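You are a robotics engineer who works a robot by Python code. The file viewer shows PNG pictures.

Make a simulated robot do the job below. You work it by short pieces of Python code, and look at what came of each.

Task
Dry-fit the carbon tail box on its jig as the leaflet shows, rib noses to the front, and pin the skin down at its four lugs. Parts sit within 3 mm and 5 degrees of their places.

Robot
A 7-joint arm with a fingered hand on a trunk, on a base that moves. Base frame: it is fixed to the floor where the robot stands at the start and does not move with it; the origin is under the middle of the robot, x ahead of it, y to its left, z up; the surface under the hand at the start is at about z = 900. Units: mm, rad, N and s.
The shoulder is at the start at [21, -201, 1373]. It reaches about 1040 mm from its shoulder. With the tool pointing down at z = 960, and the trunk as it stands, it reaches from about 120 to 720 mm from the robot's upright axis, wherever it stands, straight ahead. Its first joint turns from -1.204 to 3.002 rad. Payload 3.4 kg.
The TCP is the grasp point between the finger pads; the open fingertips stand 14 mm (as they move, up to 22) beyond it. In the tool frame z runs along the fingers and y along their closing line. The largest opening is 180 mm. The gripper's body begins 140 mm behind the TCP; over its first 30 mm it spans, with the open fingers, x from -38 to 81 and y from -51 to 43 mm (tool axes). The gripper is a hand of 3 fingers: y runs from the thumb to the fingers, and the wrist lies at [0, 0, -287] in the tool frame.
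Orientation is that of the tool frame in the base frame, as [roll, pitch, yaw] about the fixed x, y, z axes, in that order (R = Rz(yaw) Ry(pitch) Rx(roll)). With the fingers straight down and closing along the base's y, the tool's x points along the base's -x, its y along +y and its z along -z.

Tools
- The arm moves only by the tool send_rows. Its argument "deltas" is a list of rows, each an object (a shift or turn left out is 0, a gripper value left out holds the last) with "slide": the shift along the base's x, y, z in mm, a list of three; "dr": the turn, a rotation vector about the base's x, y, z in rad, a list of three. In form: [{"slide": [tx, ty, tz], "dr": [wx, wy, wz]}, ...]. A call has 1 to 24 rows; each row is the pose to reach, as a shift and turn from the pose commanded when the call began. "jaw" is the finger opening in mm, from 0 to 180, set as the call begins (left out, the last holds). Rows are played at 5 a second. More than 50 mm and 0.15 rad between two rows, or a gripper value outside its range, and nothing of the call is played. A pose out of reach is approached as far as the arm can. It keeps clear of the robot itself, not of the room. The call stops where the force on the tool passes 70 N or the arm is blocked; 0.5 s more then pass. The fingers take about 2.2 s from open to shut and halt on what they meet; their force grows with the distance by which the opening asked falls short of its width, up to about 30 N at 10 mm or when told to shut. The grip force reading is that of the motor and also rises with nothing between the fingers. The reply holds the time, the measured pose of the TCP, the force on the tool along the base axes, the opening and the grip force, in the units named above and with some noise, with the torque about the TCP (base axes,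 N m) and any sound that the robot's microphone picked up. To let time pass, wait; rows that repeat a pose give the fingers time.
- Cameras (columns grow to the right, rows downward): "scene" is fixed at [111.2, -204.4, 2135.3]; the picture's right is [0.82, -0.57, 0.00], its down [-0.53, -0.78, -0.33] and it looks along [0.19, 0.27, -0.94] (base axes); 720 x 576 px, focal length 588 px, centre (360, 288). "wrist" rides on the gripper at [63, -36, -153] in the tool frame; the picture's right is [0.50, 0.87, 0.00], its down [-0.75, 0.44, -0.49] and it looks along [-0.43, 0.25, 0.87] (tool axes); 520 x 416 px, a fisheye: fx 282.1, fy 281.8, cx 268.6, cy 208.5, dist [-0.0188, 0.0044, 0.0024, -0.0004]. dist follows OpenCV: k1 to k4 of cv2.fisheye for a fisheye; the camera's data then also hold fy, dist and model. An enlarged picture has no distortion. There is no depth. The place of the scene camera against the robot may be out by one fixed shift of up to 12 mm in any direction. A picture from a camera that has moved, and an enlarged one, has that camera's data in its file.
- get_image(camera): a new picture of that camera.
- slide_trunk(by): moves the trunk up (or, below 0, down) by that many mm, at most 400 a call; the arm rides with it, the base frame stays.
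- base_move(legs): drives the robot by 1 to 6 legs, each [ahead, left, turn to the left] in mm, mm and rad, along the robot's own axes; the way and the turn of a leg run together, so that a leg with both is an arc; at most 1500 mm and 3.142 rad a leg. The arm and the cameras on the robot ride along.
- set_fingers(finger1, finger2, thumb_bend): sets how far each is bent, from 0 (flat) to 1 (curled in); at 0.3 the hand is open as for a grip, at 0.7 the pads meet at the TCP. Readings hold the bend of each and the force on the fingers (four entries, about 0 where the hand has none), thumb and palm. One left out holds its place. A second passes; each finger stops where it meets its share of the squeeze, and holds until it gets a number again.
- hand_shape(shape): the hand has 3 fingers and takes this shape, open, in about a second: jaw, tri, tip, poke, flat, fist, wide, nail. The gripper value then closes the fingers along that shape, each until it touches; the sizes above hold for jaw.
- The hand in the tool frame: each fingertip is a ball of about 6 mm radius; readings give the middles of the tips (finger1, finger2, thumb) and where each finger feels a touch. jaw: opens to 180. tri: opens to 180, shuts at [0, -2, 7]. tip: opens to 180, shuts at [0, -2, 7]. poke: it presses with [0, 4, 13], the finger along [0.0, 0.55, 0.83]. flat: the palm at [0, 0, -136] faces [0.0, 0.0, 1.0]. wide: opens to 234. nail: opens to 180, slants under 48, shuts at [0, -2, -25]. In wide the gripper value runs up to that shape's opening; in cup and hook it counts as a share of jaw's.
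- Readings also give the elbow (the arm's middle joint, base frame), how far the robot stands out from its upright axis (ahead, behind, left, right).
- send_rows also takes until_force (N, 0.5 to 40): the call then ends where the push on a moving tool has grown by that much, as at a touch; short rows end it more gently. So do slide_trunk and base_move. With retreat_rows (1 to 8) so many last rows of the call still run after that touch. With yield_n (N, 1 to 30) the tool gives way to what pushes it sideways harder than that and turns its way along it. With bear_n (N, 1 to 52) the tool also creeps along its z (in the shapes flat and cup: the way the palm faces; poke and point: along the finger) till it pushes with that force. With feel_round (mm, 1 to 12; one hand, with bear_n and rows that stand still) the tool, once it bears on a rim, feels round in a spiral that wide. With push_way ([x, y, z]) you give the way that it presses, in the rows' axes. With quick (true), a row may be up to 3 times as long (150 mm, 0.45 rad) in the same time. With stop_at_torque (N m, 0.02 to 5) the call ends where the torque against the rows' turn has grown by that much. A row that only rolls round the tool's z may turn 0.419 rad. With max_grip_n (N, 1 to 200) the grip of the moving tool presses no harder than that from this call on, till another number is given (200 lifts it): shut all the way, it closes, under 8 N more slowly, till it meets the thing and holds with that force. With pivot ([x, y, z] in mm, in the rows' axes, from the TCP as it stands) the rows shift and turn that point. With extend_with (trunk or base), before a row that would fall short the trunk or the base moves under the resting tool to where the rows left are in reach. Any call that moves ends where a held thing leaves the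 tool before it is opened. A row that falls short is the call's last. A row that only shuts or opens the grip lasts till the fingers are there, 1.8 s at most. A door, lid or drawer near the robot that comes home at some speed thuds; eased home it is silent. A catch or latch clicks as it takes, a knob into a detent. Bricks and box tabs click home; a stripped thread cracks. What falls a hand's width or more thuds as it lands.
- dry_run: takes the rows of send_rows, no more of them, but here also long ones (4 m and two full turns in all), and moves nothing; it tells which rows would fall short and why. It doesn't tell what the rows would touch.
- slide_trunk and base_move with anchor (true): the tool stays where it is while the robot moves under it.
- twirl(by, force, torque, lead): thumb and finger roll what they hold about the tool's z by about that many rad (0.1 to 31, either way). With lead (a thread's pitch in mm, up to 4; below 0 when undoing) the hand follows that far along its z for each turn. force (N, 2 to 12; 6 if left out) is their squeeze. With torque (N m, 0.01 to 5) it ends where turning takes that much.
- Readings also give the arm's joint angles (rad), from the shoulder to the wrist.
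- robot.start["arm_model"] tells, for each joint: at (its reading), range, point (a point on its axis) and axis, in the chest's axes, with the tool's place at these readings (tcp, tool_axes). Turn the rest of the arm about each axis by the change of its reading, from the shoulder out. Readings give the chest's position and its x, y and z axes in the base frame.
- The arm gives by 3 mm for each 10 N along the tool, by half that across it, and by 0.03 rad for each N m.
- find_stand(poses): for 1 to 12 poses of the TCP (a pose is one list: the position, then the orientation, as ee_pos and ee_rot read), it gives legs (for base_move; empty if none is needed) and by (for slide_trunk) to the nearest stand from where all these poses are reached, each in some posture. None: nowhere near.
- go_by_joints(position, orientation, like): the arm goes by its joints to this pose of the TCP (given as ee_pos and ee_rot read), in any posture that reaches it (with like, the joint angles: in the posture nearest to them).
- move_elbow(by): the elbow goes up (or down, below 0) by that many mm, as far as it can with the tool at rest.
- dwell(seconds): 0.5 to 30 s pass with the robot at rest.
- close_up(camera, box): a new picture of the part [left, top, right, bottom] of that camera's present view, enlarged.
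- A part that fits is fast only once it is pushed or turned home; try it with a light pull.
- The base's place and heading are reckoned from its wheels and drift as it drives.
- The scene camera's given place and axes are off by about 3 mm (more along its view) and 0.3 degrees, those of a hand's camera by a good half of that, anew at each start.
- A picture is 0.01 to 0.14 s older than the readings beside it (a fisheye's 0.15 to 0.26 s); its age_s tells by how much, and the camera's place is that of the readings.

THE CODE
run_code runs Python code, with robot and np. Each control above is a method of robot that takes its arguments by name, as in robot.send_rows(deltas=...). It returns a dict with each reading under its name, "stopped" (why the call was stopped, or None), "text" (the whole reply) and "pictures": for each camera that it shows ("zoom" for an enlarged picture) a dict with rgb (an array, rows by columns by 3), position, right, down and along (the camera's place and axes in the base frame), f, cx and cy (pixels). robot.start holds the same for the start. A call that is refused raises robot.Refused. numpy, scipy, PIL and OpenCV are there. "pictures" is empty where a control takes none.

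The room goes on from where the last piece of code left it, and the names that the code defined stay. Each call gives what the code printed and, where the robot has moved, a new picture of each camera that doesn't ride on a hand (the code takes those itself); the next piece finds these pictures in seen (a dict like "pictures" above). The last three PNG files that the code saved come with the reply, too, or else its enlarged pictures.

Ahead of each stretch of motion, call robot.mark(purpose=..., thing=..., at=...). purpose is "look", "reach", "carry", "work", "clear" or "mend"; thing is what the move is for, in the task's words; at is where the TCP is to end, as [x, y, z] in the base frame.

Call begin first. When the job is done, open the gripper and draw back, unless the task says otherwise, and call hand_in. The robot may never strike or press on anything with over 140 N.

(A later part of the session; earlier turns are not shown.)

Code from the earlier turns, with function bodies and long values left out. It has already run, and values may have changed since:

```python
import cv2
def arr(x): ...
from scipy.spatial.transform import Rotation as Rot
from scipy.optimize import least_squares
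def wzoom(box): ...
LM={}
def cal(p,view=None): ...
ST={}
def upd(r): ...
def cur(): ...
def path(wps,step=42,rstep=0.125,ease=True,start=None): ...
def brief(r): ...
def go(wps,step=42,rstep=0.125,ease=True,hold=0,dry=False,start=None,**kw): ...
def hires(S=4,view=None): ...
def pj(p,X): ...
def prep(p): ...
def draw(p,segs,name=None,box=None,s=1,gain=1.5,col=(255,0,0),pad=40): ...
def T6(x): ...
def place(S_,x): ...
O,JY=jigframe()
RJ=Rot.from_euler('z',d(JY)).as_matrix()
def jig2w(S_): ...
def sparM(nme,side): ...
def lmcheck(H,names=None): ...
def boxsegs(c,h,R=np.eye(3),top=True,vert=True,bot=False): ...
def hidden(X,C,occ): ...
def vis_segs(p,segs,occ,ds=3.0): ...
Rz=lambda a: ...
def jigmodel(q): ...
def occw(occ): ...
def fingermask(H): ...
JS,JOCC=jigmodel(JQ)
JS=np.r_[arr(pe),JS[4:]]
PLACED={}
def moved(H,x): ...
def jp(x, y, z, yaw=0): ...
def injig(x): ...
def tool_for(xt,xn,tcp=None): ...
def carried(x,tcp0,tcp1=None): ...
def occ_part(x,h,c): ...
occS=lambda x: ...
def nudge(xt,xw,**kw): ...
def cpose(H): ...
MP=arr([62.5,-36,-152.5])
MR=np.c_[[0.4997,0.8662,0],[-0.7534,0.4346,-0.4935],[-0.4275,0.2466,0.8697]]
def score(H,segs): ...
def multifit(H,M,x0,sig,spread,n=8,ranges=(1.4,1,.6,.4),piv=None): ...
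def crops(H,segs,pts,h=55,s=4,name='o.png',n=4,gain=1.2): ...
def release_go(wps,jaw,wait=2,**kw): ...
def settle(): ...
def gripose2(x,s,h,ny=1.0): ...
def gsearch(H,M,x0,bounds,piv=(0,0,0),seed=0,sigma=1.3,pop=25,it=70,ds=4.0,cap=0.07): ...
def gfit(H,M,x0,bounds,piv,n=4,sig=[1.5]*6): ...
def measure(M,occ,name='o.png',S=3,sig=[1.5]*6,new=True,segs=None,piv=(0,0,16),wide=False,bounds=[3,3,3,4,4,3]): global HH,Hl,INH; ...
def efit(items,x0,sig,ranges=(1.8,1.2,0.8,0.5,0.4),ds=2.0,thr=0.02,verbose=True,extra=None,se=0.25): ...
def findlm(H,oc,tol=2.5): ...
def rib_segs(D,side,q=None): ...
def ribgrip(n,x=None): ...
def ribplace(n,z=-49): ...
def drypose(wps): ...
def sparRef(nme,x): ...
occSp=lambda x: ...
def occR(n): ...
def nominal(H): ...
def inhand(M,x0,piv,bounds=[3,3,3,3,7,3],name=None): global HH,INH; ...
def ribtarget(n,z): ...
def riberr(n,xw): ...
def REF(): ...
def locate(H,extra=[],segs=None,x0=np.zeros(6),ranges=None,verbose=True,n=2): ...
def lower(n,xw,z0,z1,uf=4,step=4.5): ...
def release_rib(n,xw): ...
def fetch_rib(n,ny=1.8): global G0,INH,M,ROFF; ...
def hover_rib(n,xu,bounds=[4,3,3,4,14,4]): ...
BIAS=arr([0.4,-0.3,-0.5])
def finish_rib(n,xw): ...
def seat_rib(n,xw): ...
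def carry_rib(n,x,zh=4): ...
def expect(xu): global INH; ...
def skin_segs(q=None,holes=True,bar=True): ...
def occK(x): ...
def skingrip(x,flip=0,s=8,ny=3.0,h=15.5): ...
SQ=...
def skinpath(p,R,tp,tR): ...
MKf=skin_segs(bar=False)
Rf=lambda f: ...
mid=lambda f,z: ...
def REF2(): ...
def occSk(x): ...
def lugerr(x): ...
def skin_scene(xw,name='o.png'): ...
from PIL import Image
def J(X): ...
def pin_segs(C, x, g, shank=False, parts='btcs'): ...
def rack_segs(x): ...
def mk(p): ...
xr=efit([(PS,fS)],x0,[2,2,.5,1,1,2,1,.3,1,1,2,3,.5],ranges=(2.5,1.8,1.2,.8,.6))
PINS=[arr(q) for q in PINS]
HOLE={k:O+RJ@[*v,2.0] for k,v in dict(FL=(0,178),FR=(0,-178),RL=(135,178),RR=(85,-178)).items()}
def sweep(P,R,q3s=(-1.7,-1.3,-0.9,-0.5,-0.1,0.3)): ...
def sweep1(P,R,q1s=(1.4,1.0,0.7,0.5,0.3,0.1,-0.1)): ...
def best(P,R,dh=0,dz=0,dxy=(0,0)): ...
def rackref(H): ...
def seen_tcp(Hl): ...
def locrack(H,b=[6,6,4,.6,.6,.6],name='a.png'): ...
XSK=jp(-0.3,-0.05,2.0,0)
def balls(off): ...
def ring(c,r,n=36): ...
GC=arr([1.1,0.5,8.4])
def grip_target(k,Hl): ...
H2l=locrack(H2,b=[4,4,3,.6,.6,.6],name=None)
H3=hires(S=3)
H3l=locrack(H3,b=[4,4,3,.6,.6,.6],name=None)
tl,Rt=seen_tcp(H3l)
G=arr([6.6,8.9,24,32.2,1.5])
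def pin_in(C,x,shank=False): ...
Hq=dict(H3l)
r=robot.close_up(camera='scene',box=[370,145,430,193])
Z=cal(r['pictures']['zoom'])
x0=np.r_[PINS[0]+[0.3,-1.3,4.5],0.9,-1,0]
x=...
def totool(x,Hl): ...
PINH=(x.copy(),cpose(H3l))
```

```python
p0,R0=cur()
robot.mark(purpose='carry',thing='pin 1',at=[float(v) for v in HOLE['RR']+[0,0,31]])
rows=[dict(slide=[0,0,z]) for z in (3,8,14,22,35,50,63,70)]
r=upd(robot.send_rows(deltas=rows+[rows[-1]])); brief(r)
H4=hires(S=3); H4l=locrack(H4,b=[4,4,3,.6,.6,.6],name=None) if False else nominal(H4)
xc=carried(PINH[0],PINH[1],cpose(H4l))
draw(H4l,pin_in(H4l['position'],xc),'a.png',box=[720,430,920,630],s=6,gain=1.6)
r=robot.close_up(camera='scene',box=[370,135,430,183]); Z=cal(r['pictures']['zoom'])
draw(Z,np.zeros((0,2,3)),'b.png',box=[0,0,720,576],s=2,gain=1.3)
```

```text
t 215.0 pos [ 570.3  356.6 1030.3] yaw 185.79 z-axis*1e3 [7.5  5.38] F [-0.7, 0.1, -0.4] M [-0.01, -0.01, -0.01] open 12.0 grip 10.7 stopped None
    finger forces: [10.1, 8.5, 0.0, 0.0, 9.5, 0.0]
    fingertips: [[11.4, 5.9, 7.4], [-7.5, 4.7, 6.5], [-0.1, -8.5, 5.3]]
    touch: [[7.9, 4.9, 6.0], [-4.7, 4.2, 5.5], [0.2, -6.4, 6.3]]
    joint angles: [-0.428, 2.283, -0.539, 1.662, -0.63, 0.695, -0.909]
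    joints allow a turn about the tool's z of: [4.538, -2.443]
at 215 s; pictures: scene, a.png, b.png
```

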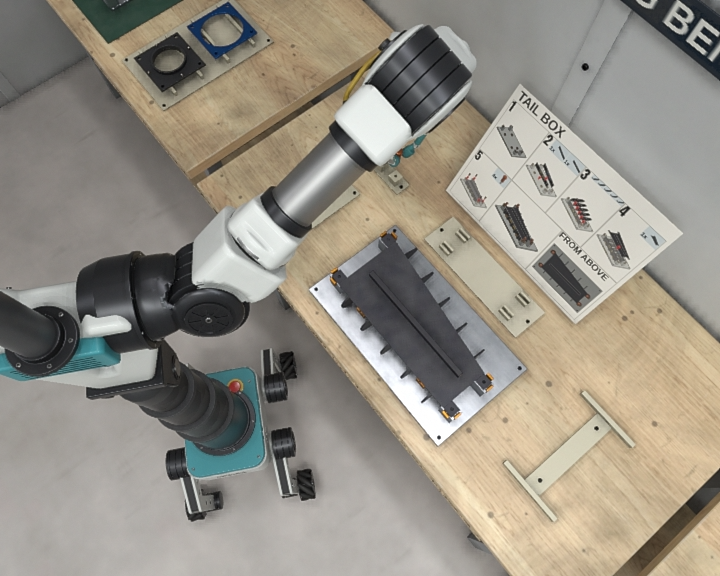

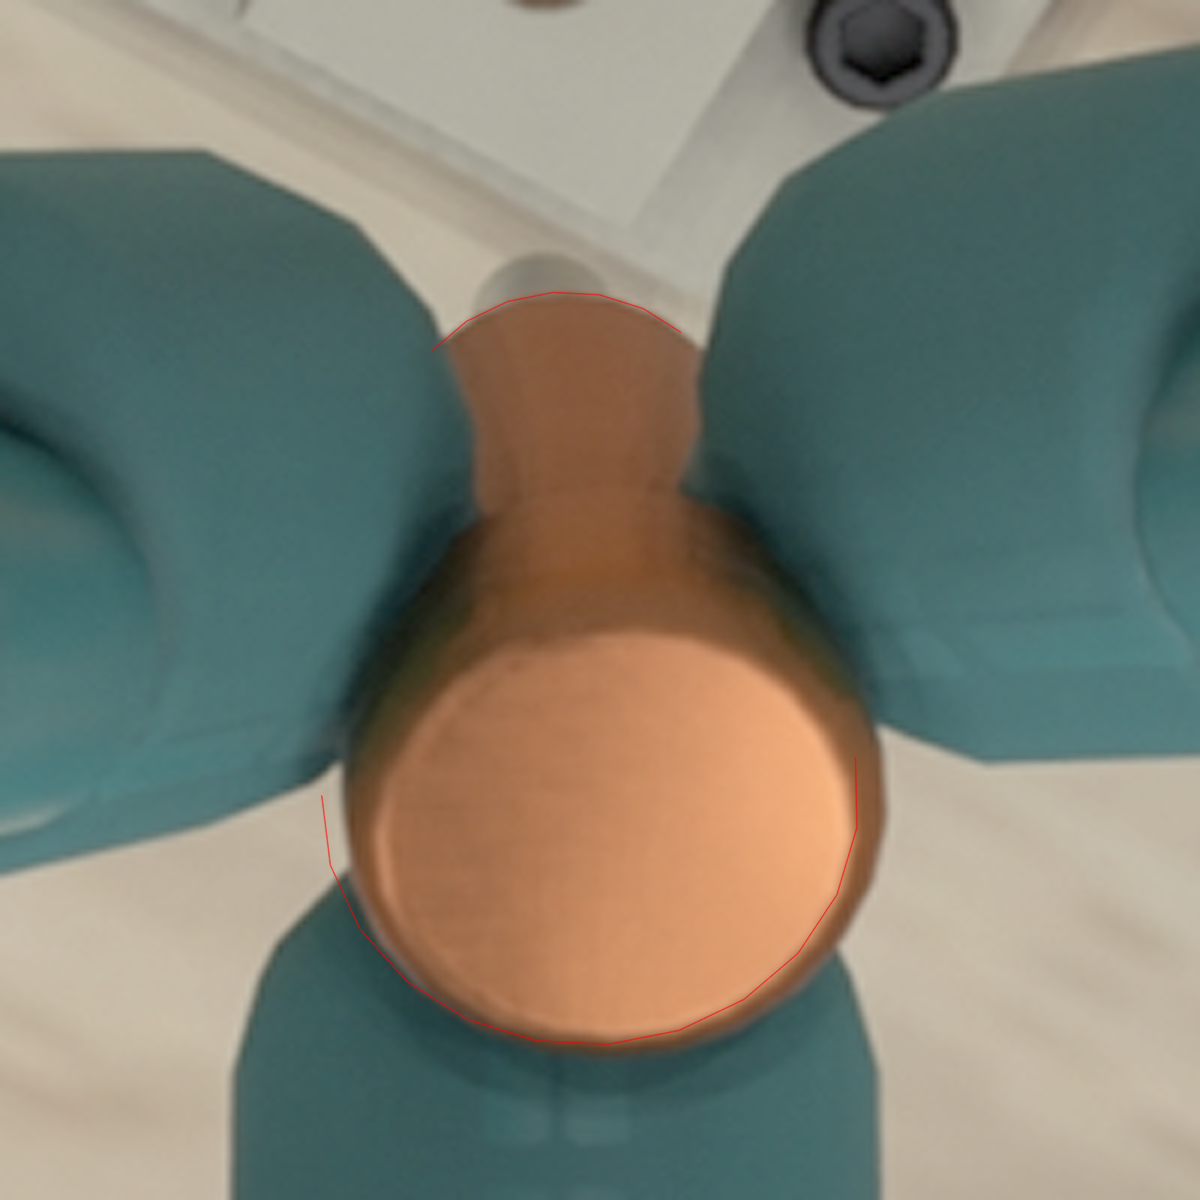

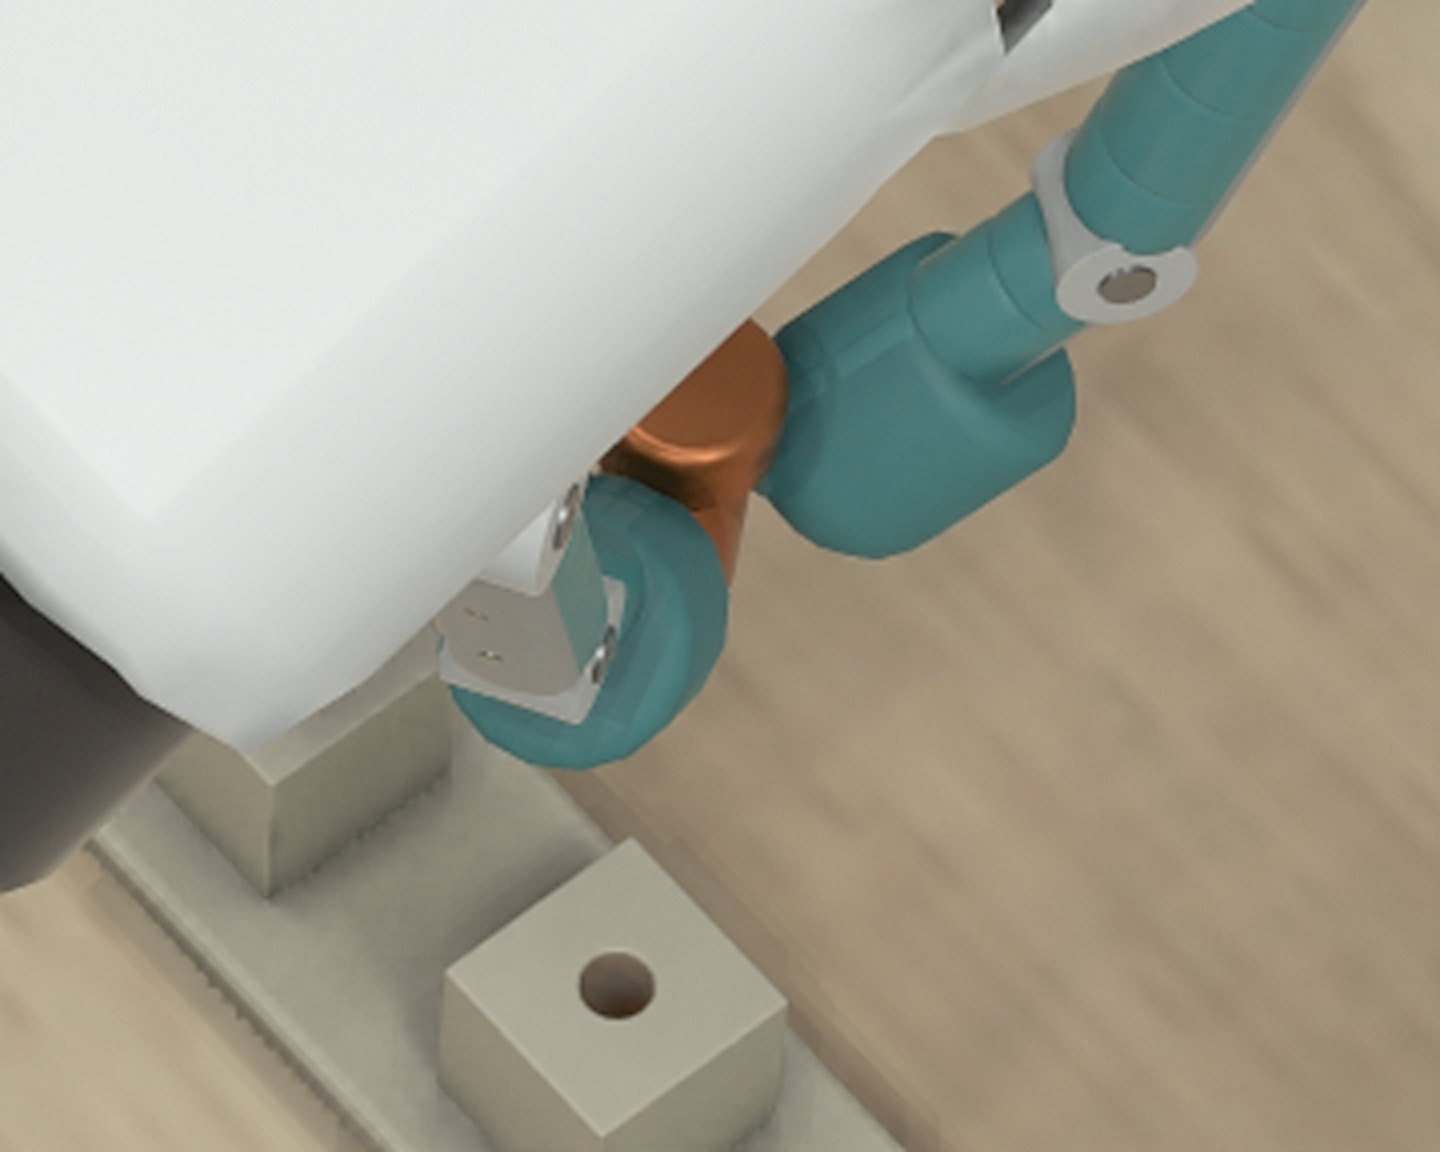

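```python
r=upd(robot.base_move(legs=[[0,0,-0.6]])); brief(r); print([l for l in r['text'].split('\n') if l.startswith(('robot x','chest','elbow'))])
H5=hires(S=3); Hn=nominal(H5)
Sw=np.r_[jig2w(JS),place(MKf,XSK)]
draw(Hn,vis_segs(Hn,Sw,occw(JOCC)+[o for v in PLACED.values() for o in v[1]])(Sw),'a.png',box=[0,0,1560,1248],gain=1.2)
```

```text
t 217.3 pos [ 529.3  -67.1 1030.2] yaw 150.21 z-axis*1e3 [ 7.24 -3.46] F [0.8, -0.6, 0.0] M [0.0, -0.01, -0.01] open 12.0 grip 10.3 stopped None
    finger forces: [10.5, 8.7, 0.0, 0.1, 8.8, 0.0]
    fingertips: [[11.4, 5.9, 7.4], [-7.5, 4.7, 6.5], [-0.1, -8.5, 5.3]]
    touch: [[7.7, 4.7, 6.5], [-5.2, 4.0, 5.4], [-0.5, -5.8, 6.5]]
    joint angles: [-0.426, 2.285, -0.543, 1.662, -0.628, 0.695, -0.911]
['elbow: [281.5, -139.4, 1577.2]', 'robot x, y, heading: [-112.2, 209.1, 0.556]', 'chest position: [-101.0, 204.2, 1370.3]', 'chest axes: [[0.8493, 0.5279, -0.0041], [-0.5278, 0.8493, 0.0063], [0.0068, -0.0032, 1.0]]']
at 217 s; pictures: scene, a.png
```

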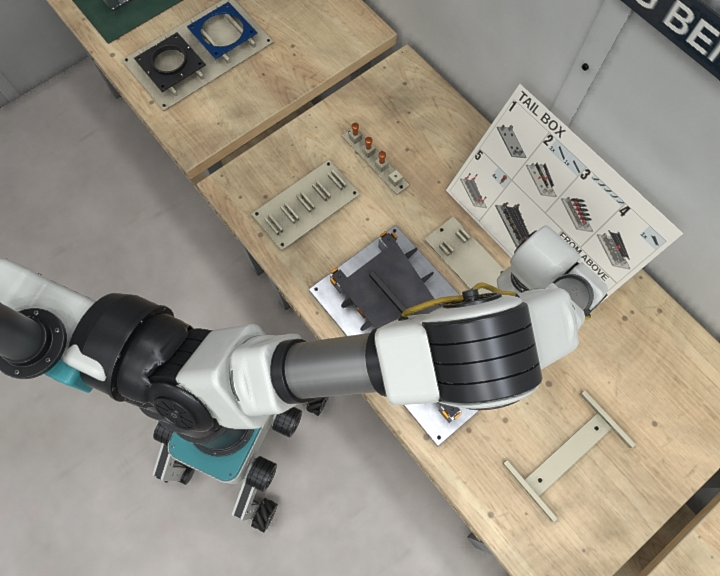

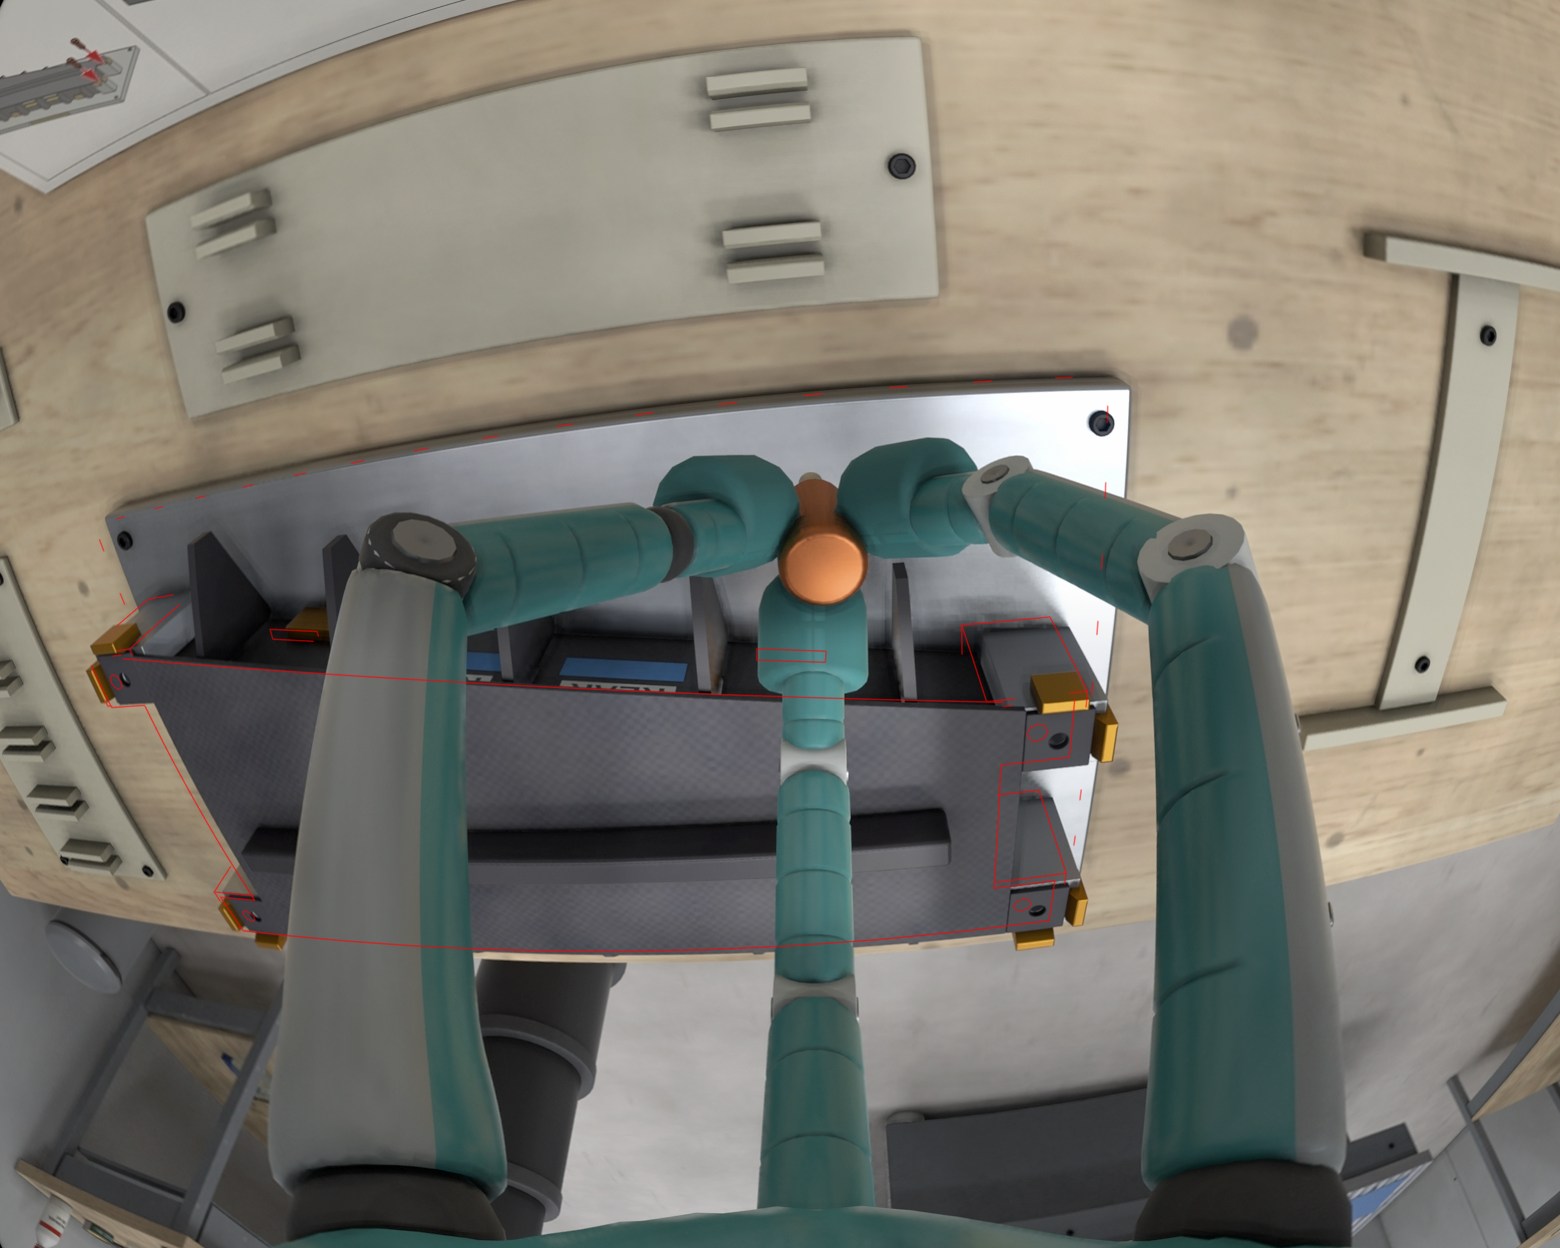

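```python
def pinmask(H):
    fingermask(H); s=H['rgb'].shape[1]/1560; m=H['fmask'].astype(np.uint8)
    cv2.fillPoly(m,[(arr([(785,465),(845,465),(875,560),(860,612),(780,612),(770,560)])*s).astype(np.int32)],1); H['fmask']=m>0; return H
pinmask(H5); Hn=nominal(H5)
Sw=jig2w(JS); oc=occw(JOCC)+[o for v in PLACED.values() for o in v[1]]
Sv=vis_segs(Hn,np.r_[Sw,place(MKf,XSK)],oc)(np.r_[Sw,place(MKf,XSK)])
xg,s_=gsearch(Hn,Sv,np.zeros(6),[12,12,4,.6,.6,1.2],piv=cur()[0],seed=0,pop=25,it=80,ds=5,sigma=2.0)
pg,Rg=T6(xg); C=H5['position']; x0=np.r_[Rg.T@(Hn['position']-pg)-C,np.degrees(Rot.from_matrix(Rg.T).as_rotvec())]
H5l=locate(H5,segs=np.r_[REF(),place(MKf,XSK)],x0=x0)
tl,Rt=seen_tcp(H5l); p,R=cur(); print(tl-p,np.degrees(Rot.from_matrix(Rt@R.T).as_rotvec()))
crops(H5l,H5l['vis'],[HOLE[k] for k in ('RR','FR','RL','FL')],h=90,s=4,n=2,name='a.png',gain=1.5)
print(len(MKf),SQ)
```

```text
[96, 95] []
fit [ 4.21 11.82 -1.37  0.08  0.04  0.17] sd [0.24 0.38 0.29 0.05 0.06 0.04] n 519 inl 189 med 0.38 
[ 3.78 12.11 -0.72] [ 0.25 -0.12  0.07]
46 [ 55.31  10.68  17.67 278.32   3.56]
at 217 s; pictures: a.png
```

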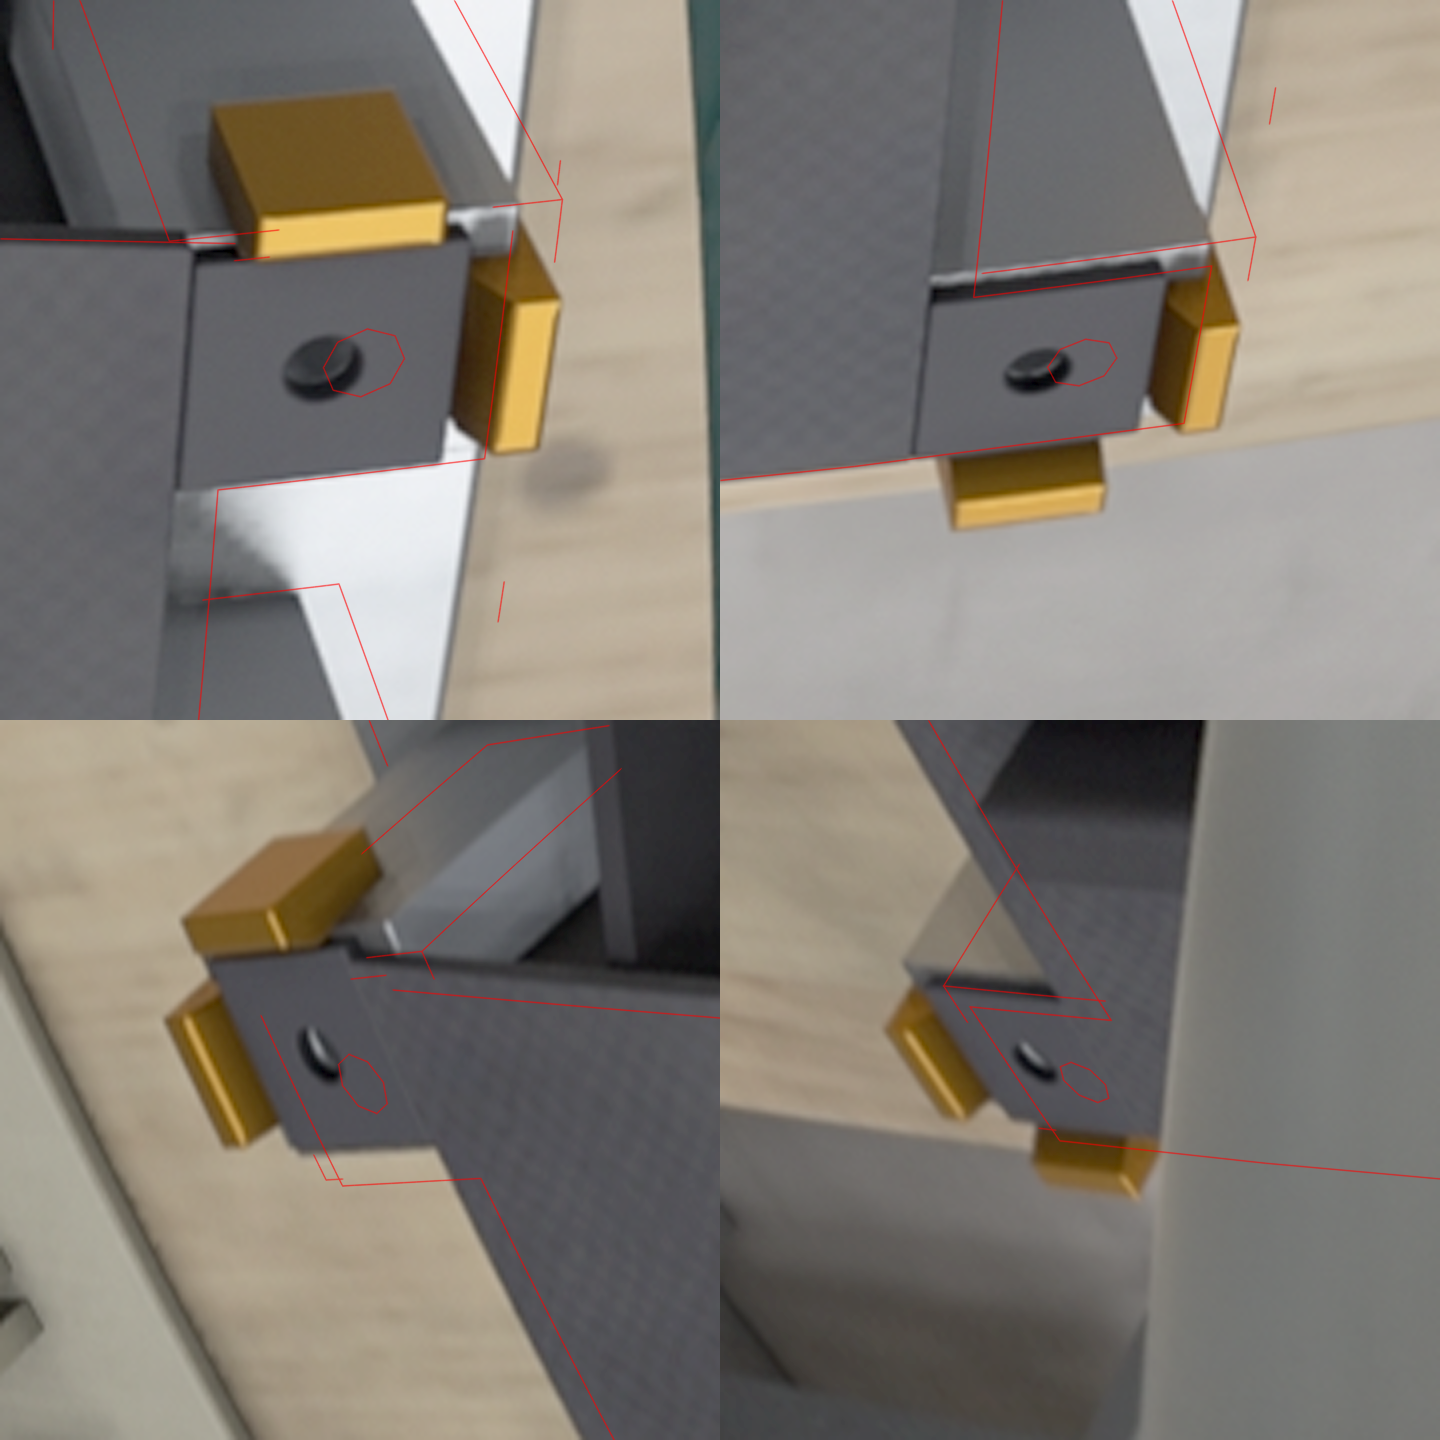

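```python
def pnp(H,cor,x0=np.zeros(6)):
    X=arr([c[0] for c in cor]); U=arr([c[1] for c in cor])
    s=least_squares(lambda x:(pj(moved(H,x),X)-U).ravel(),x0,loss='soft_l1'); print('res',s.fun.reshape(-1,2).round(1).tolist()); return s.x
ZL=3.0
HOLE={k:O+RJ@[v[0]-0.3,v[1]-0.05,ZL] for k,v in dict(FL=(0,178),FR=(0,-178),RL=(135,178),RR=(85,-178)).items()}
cor=[(LM['sRR'],(1102,423)),(LM['sRL'],(124,540)),(LM['sP3'],(902,165)),(LM['sP2'],(176,312)),(HOLE['RR'],(1058,740)),(HOLE['FR'],(1038,910)),(HOLE['RL'],(123,679)),(HOLE['FL'],(255,916)),(LM['k11'],(1242,333))]
x0=pnp(H5,cor); Hl_=moved(H5,x0); tl,Rt=seen_tcp(Hl_); p,R=cur(); print(tl-p,np.degrees(Rot.from_matrix(Rt@R.T).as_rotvec()))
Sw=np.r_[jig2w(JS),place(MKf,jp(-0.3,-.05,ZL))]
crops(Hl_,Sw,[HOLE[k] for k in ('RR','FR','RL','FL')],h=90,s=4,n=2,name='a.png',gain=1.5)
```

```text
res [[-0.9, -0.8], [-0.1, -0.9], [0.0, 0.7], [-0.2, -1.3], [0.5, 0.6], [-1.0, 0.2], [1.7, 0.6], [0.1, 1.0], [0.3, -0.5]]
[ 2.83 10.06  0.25] [-0.05 -0.27  0.83]
at 217 s; pictures: a.png
```

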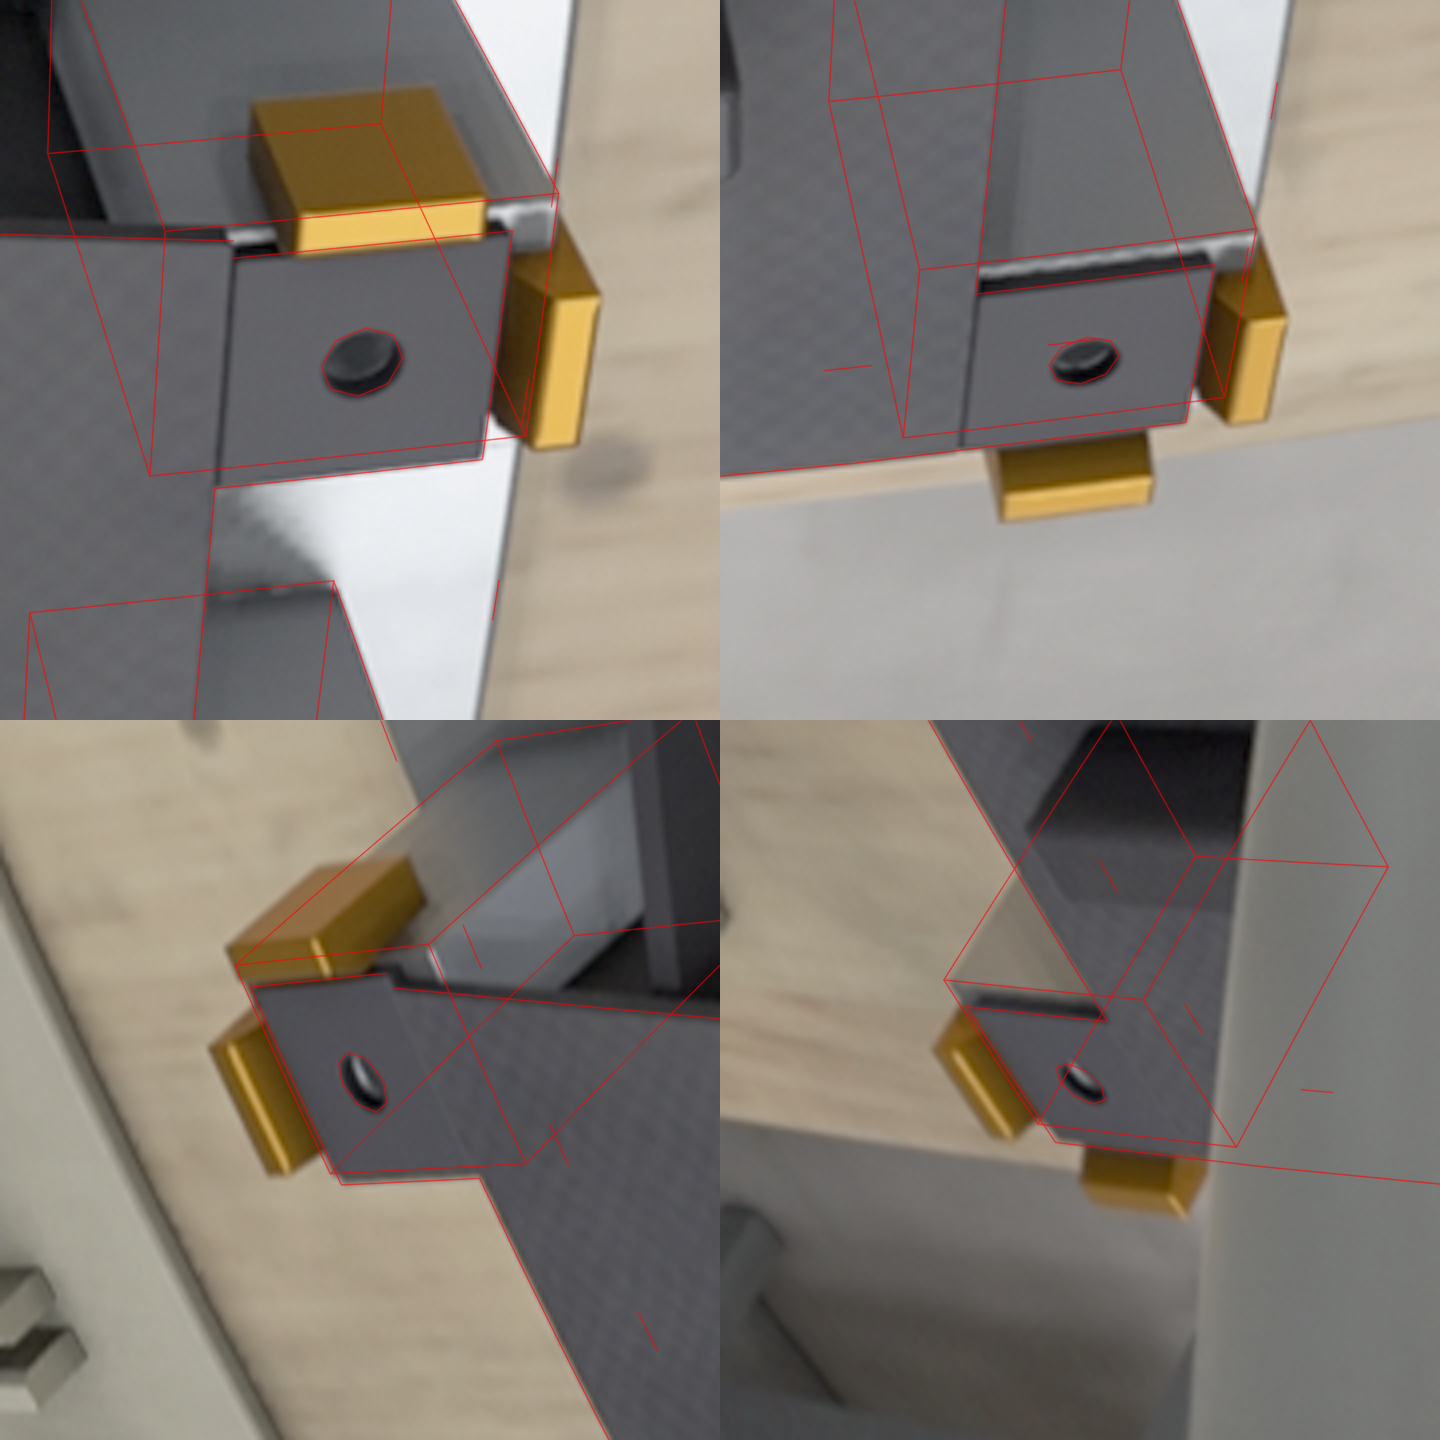

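```python
DRIFT=dict(R=np.eye(3),t=np.zeros(3))
def setdrift(deg,dt=(0,0,0)):
    c=arr([-112.2,209.1,0]); Rd=Rot.from_euler('z',np.radians(deg)).as_matrix(); DRIFT.update(R=Rd,t=c-Rd@c+arr(dt))
def cur(): return DRIFT['R']@arr(ST['ee_pos'])+DRIFT['t'],DRIFT['R']@Rot.from_euler('xyz',ST['ee_rot']).as_matrix()
_path0=path
def path(*a,**k): return [dict(slide=(DRIFT['R'].T@arr(r['slide'])).round(2).tolist(),dr=(DRIFT['R'].T@arr(r['dr'])).round(4).tolist()) for r in _path0(*a,**k)]
def nominal(H):
    p,R=cur(); q=dict(H); Rc=R@MR; q.update(position=p+BIAS+R@MP,right=Rc[:,0],down=Rc[:,1],along=Rc[:,2]); return q
print(np.abs(MR.T@MR-np.eye(3)).max())
setdrift(0.8)
tl,Rt=seen_tcp(Hl_); print(tl-cur()[0])
# pin in the seen-tool frame (tool frame with z flipped so that z is up the pin)
FL_=np.diag([-1.,1,-1])
def pinzoom():
    z=dict(wzoom([227,137,313,223])); Rc=FL_@MR; z.update(position=FL_@MP,right=Rc[:,0],down=Rc[:,1],along=Rc[:,2]); prep(z); z['mask'][:]=False; return z
def pin_all(C,x,Lc=14,rs=2.9):
    S_=pin_in(C,x[:6]); p,R=T6(x[:6]); c=R.T@(arr(C)-p); a0=np.arctan2(c[1],c[0]); t=a0+np.linspace(-.8,.8,5)
    P_=np.c_[rs*np.cos(t),rs*np.sin(t),0*t-Lc]@R.T+p
    return np.r_[S_,np.stack([P_[:-1],P_[1:]],1)]
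zz=pinzoom(); print(zz['f'],zz['cx'],zz['cy'],zz['rgb'].shape)
x0=arr([-1.4,1.5,-30.07,-2,0,0])
x=efit([(zz,lambda x:pin_in(zz['position'],x))],x0,[1.5,1.5,.1,3,3,1e-3],ranges=(1.5,1,.6,.3),ds=1.0)
x2=efit([(zz,lambda x:pin_all(zz['position'],x,x[6],x[7]))],np.r_[x,14,2.9],[1.5,1.5,.1,3,3,1e-3,3,.3],ranges=(1,.6,.3),ds=1.0)
draw(zz,pin_all(zz['position'],x2,x2[6],x2[7]),'a.png',box=[100,60,420,460],s=3,gain=1.3)
```

```text
5.409999999994586e-05
[-0.96  1.08  0.25]
1652.5 250.9 433.5 (520, 520, 3)
fit [ -1.47   1.53 -30.07  -2.55   0.13  -0.  ] sd [0.12 0.15 0.1  0.38 0.31 0.  ] n 51 inl 46 med 0.034 
fit [ -1.39   1.44 -30.07  -2.85  -0.02   0.    14.35   2.92] sd [0.1  0.1  0.1  0.32 0.28 0.   0.88 0.28] n 65 inl 56 med 0.043
at 217 s; pictures: a.png
```

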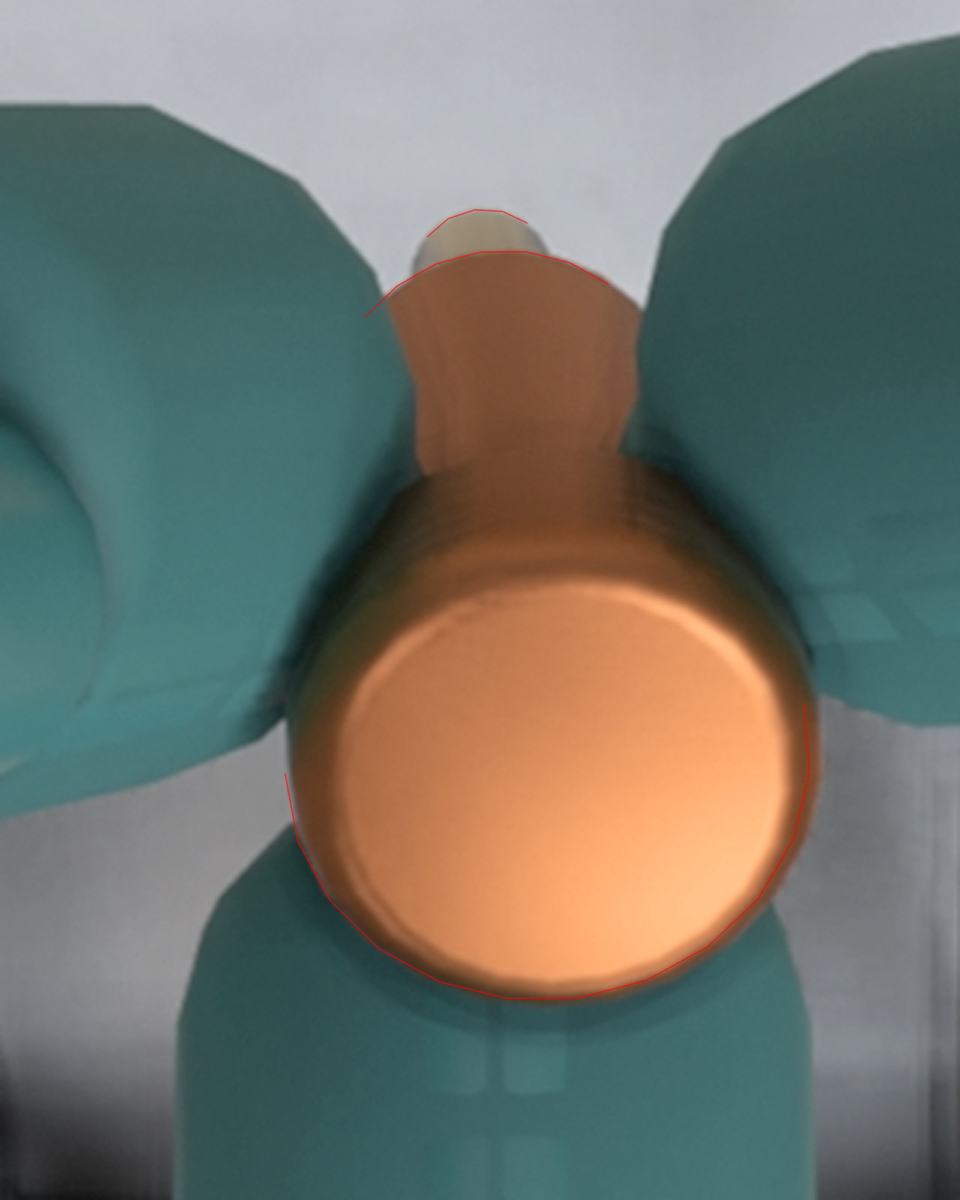

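```python
def redpic(z):
    q=dict(z); im=z['rgb'].astype(np.float32); r_=(im[...,0]-0.5*(im[...,1]+im[...,2]))/(im.sum(2)/3+30)
    r_=np.clip(r_,0.0,0.38); q['lg']=cv2.GaussianBlur(np.dstack([r_]*3)*2,(0,0),0.9); q['mask']=np.zeros(r_.shape,bool); return q
def pin_in(C,x,n=20):
    rb,rc,hb,ht,fil=G; p,R=T6(x); c=R.T@(arr(C)-p); a0=np.arctan2(c[1],c[0]); Dh=np.hypot(c[0],c[1])
    t=a0+np.linspace(-.8,.8,7); B_=np.c_[rb*1.003*np.cos(t),rb*1.003*np.sin(t),0*t]
    tc=np.arccos(min(rc/Dh,.99)); t=a0+np.linspace(tc,2*np.pi-tc,n+1); E=np.c_[np.cos(t),np.sin(t),0*t]
    Q=E*(rc-fil)+[0,0,ht-fil]; V=c-Q; ph=np.arctan2(-(V*E).sum(1),V[:,2])[:,None]; P_=Q+fil*(E*np.cos(ph)+np.array([0,0,1.])*np.sin(ph))
    return np.r_[np.stack([B_[:-1],B_[1:]],1),np.stack([P_[:-1],P_[1:]],1)]@R.T+p
LC=14.3
def shank(C,x,Lc=None,rs=2.9):
    Lc=LC if Lc is None else Lc
    p,R=T6(x[:6]); c=R.T@(arr(C)-p); a0=np.arctan2(c[1],c[0]); t=a0+np.linspace(-1.0,1.0,7)
    P_=np.c_[rs*np.cos(t),rs*np.sin(t),0*t-Lc]@R.T+p
    return np.stack([P_[:-1],P_[1:]],1)
zr=redpic(zz); C=zz['position']
x=efit([(zr,lambda x:pin_in(C,x))],x0,[1.5,1.5,.1,3,3,1e-3],ranges=(1.5,1,.6,.3),ds=1.0,se=0.1)
x2=efit([(zr,lambda x:pin_in(C,x[:6])),(zz,lambda x:shank(C,x,x[6],x[7]))],np.r_[x,14,2.9],[1.5,1.5,.1,3,3,1e-3,3,.3],ranges=(1,.6,.3),ds=1.0,se=0.1)
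a_=draw(zz,np.r_[pin_in(C,x2[:6]),shank(C,x2,x2[6],x2[7])],box=[160,100,400,420],s=3,gain=1.3)
b_=cv2.resize((zr['lg'][100:420,160:400]*330).clip(0,255).astype(np.uint8),None,fx=3,fy=3)
Image.fromarray(np.hstack([a_,b_])).save('a.png')
# check on the picture of the upright pin in its block
Hq=redpic(H2l); xx=efit([(Hq,lambda x:pin_in(Hq['position'],x))],np.r_[PINS[0],0,0,0],[1.5,1.5,.1,3,3,1e-3],ranges=(1,.6,.3),ds=1.0,se=0.1); print(xx[:3]-PINS[0])
```

```text
fit [ -1.49   1.43 -30.06  -3.74   0.02  -0.  ] sd [0.06 0.07 0.1  0.16 0.12 0.  ] n 77 inl 76 med 0.023 
fit [ -1.51   1.44 -30.04  -3.69   0.04  -0.    13.62   2.98] sd [0.04 0.04 0.1  0.09 0.09 0.   0.43 0.14] n 95 inl 94 med 0.019 
fit [570.98 357.08 923.4    0.17  -0.67   0.  ] sd [0.05 0.06 0.1  0.12 0.11 0.  ] n 78 inl 78 med 0.029 
[ 0.41 -0.16  0.02]
at 217 s; pictures: a.png
```

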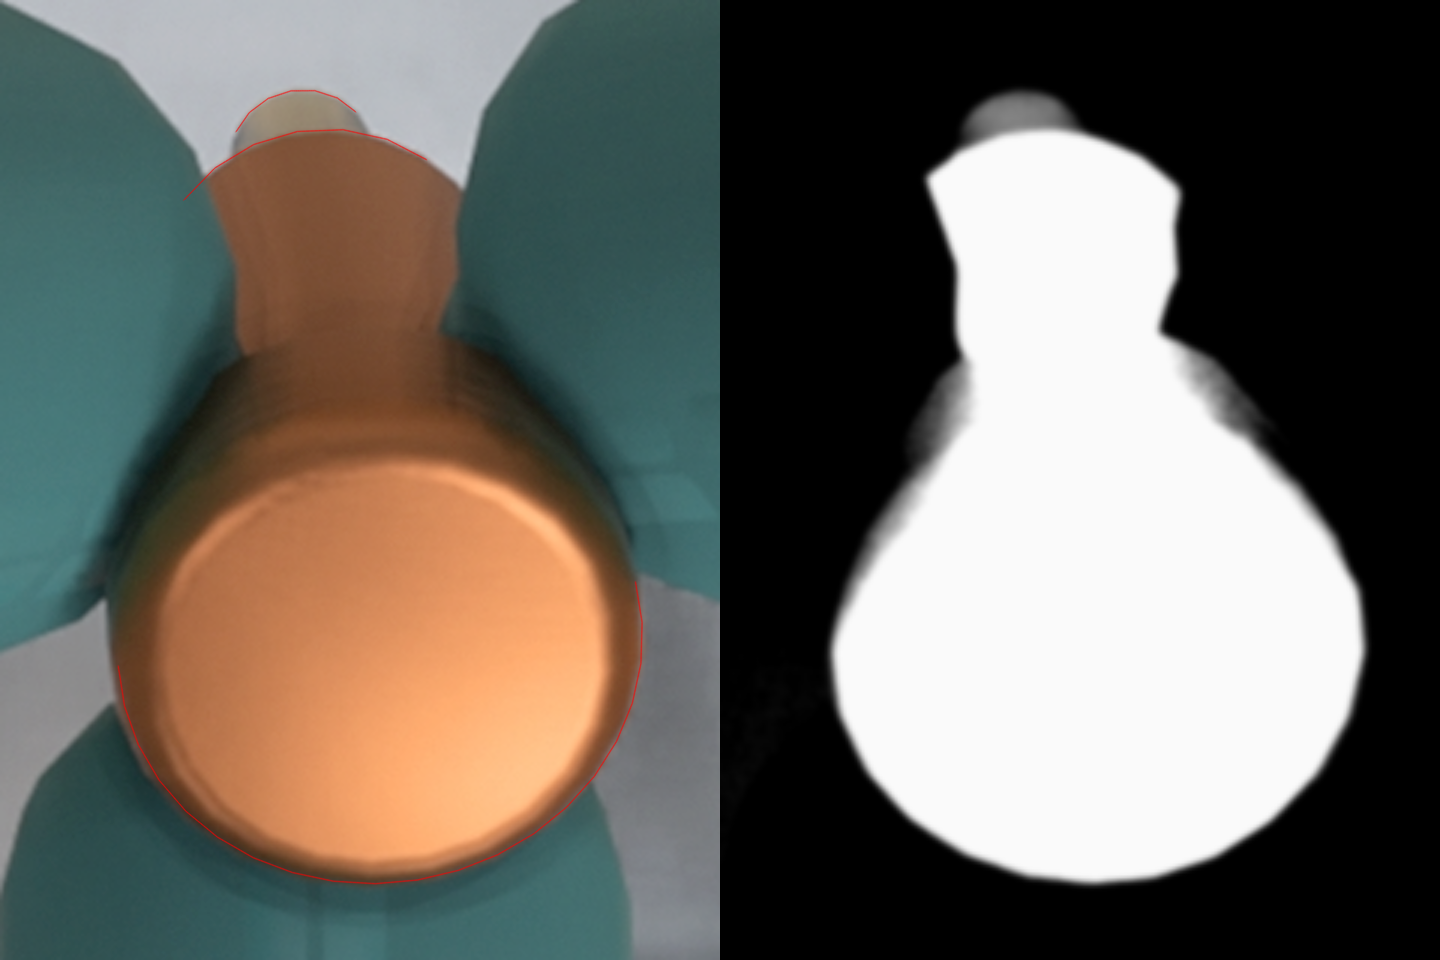

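```python
def ffit(x):
    G[3]=x[2]; return pin_in(Hq['position'],np.r_[x[:2],PINS[0][2],0,0,0])
xx=efit([(Hq,ffit)],np.r_[PINS[0][:2],32.5],[1,1,2],ranges=(1,.6,.3),ds=1.0,se=0.1); G[3]=xx[2]; print(xx[:2]-PINS[0][:2],G)
XH=arr([-1.5,1.44,-30.05,-3.7,0,0])
def pinmeas(sz=0.1,free=False):
    global XH,ZZ
    ZZ=pinzoom(); zr=redpic(ZZ); C=ZZ['position']
    x=efit([(zr,lambda x:pin_in(C,x))],XH,[1.5,1.5,sz,3,3,1e-3],ranges=(2,1.5,1,.6,.3),ds=1.0,se=0.1)
    XH=x; return x
pinmeas()
x2=efit([(redpic(ZZ),lambda x:pin_in(C,x[:6])),(ZZ,lambda x:shank(C,x,x[6],x[7]))],np.r_[XH,14,2.9],[1.5,1.5,.1,3,3,1e-3,3,.3],ranges=(1,.6,.3),ds=1.0,se=0.1); LC=x2[6]
def pin_world(Hl,xh=None):
    tl,Rt=seen_tcp(Hl); p,R=T6(XH if xh is None else xh); return tl+Rt@FL_@p,Rt@FL_@R[:,2]
def plumb_pose(Hl,target):
    o,a=pin_world(Hl); tl,Rt=seen_tcp(Hl); p,R=cur()
    ax=np.cross(a,[0,0,1.]); D=Rot.from_rotvec(ax/np.linalg.norm(ax)*np.arcsin(np.linalg.norm(ax))).as_matrix()
    return p+(arr(target)+D@(tl-o)-tl),D@R
def pinerr(Hl,k):
    o,a=pin_world(Hl); tip=o-18*a
    print('body bottom - hole',RJ.T@(o-HOLE[k]),'tip - hole',RJ.T@(tip-HOLE[k]),'lean deg',np.degrees((RJ.T@a)[:2]))
XSK=jp(-0.3,-.05,ZL); PLACED['skin']=(place(MKf,XSK),occSk(XSK))
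SKS=place(skin_segs(holes=False,bar=False),XSK)
HOLES=np.concatenate([ring(HOLE[k],3.55,12) for k in HOLE])
def camloc(H,k,name='a.png'):
    pinmask(H); Hn=nominal(H); prep(Hn); H['lg'],H['mask']=Hn['lg'],Hn['mask']
    Sw=np.r_[jig2w(JS),SKS,place(skin_segs(holes=False)[-12:],XSK)]
    Hl=locate(Hn,segs=np.r_[Sw,HOLES],n=3)
    tl,Rt=seen_tcp(Hl); p,R=cur(); print('seen-read',tl-p,np.degrees(Rot.from_matrix(Rt@R.T).as_rotvec()))
    return Hl
def view(Hl,k,name='a.png'):
    o,a=pin_world(Hl); tl,Rt=seen_tcp(Hl)
    z=dict(ZZ); P_,R_=cpose(Hl); z.update(position=P_,right=R_[:,0],down=R_[:,1],along=R_[:,2])
    a_=draw(z,np.r_[Hl['vis'],ring(HOLE[k],3.55)],box=[60,0,460,520],s=1.9,gain=1.5)
    b_=draw(Hl,Hl['vis'],box=[0,0,1560,1248],s=a_.shape[0]/1248,gain=1.2)
    h=min(len(a_),len(b_)); Image.fromarray(np.hstack([a_[:h],b_[:h]])).save(name)
w=plumb_pose(Hl_,HOLE['RR']+[0,0,28]); print(w[0],cur()[0])
drypose([w,(w[0]-[0,0,30],w[1])])
robot.mark(purpose='carry',thing='pin 1',at=[float(v) for v in w[0]-[0,0,28]])
r=go([w],step=30,hold=3)
H6=hires(S=3); pinmeas(); H6l=camloc(H6,'RR'); pinerr(H6l,'RR'); view(H6l,'RR')
```

```text
fit [570.89 357.15  32.76] sd [0.03 0.03 0.08] n 78 inl 78 med 0.031 
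[ 0.32 -0.09] [ 6.6   8.9  24.   32.76  1.5 ]
fit [ -1.47   1.46 -30.03  -3.19  -0.55   0.  ] sd [0.06 0.07 0.1  0.15 0.11 0.  ] n 77 inl 76 med 0.024 
fit [ -1.48   1.46 -30.02  -3.17  -0.56   0.    14.16   2.99] sd [0.04 0.04 0.1  0.08 0.09 0.   0.44 0.14] n 95 inl 95 med 0.019 
[ 440.63 -140.52 1023.4 ] [ 533.09  -58.12 1030.2 ]
every row is in reach
fingertips at the last pose, as now bent (base frame): [[442.0, -161.0, 987.0], [426.0, -150.0, 988.0], [440.0, -142.0, 987.0]]
t 219.2 pos [ 439.74 -140.83 1023.1 ] yaw 151.11 z-axis*1e3 [-25.18 -51.85] F [0.6, 0.4, -0.1] M [0.04, 0.04, 0.01] open 10.8 grip 10.2 stopped None
    mean force: [-0.37, -0.33, -0.39]
    finger forces: [10.9, 8.8, 0.1, 0.0, 8.6, 0.0]
    fingertips: [[11.4, 5.9, 7.4], [-7.6, 5.6, 5.9], [-0.8, -8.6, 7.4]]
    touch: [[7.7, 5.3, 5.4], [-5.3, 3.6, 6.4], [0.1, -6.0, 6.4]]
    joint angles: [-0.18, 2.306, -0.89, 1.857, -0.724, 0.6, -0.977]
    joints allow a turn about the tool's z of: [4.712, -2.269]
fit [ -1.59   1.98 -30.03  -1.51  -0.45   0.  ] sd [0.05 0.06 0.1  0.12 0.11 0.  ] n 78 inl 78 med 0.027 
[192, 192, 192] ['sRR', 'k1']
fit [ 0.11  0.96  1.49 -0.11 -0.23 -0.04] sd [0.14 0.14 0.13 0.03 0.04 0.01] n 912 inl 596 med 0.134 [ 0.02  0.   -0.07 -0.06]
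seen-read [1.1  0.42 0.72] [-0.11 -0.23 -0.04]
body bottom - hole [ 0.79 -1.59 28.21] tip - hole [ 0.46 -2.04 10.22] lean deg [1.03 1.45]
at 219 s; pictures: scene, a.png
```

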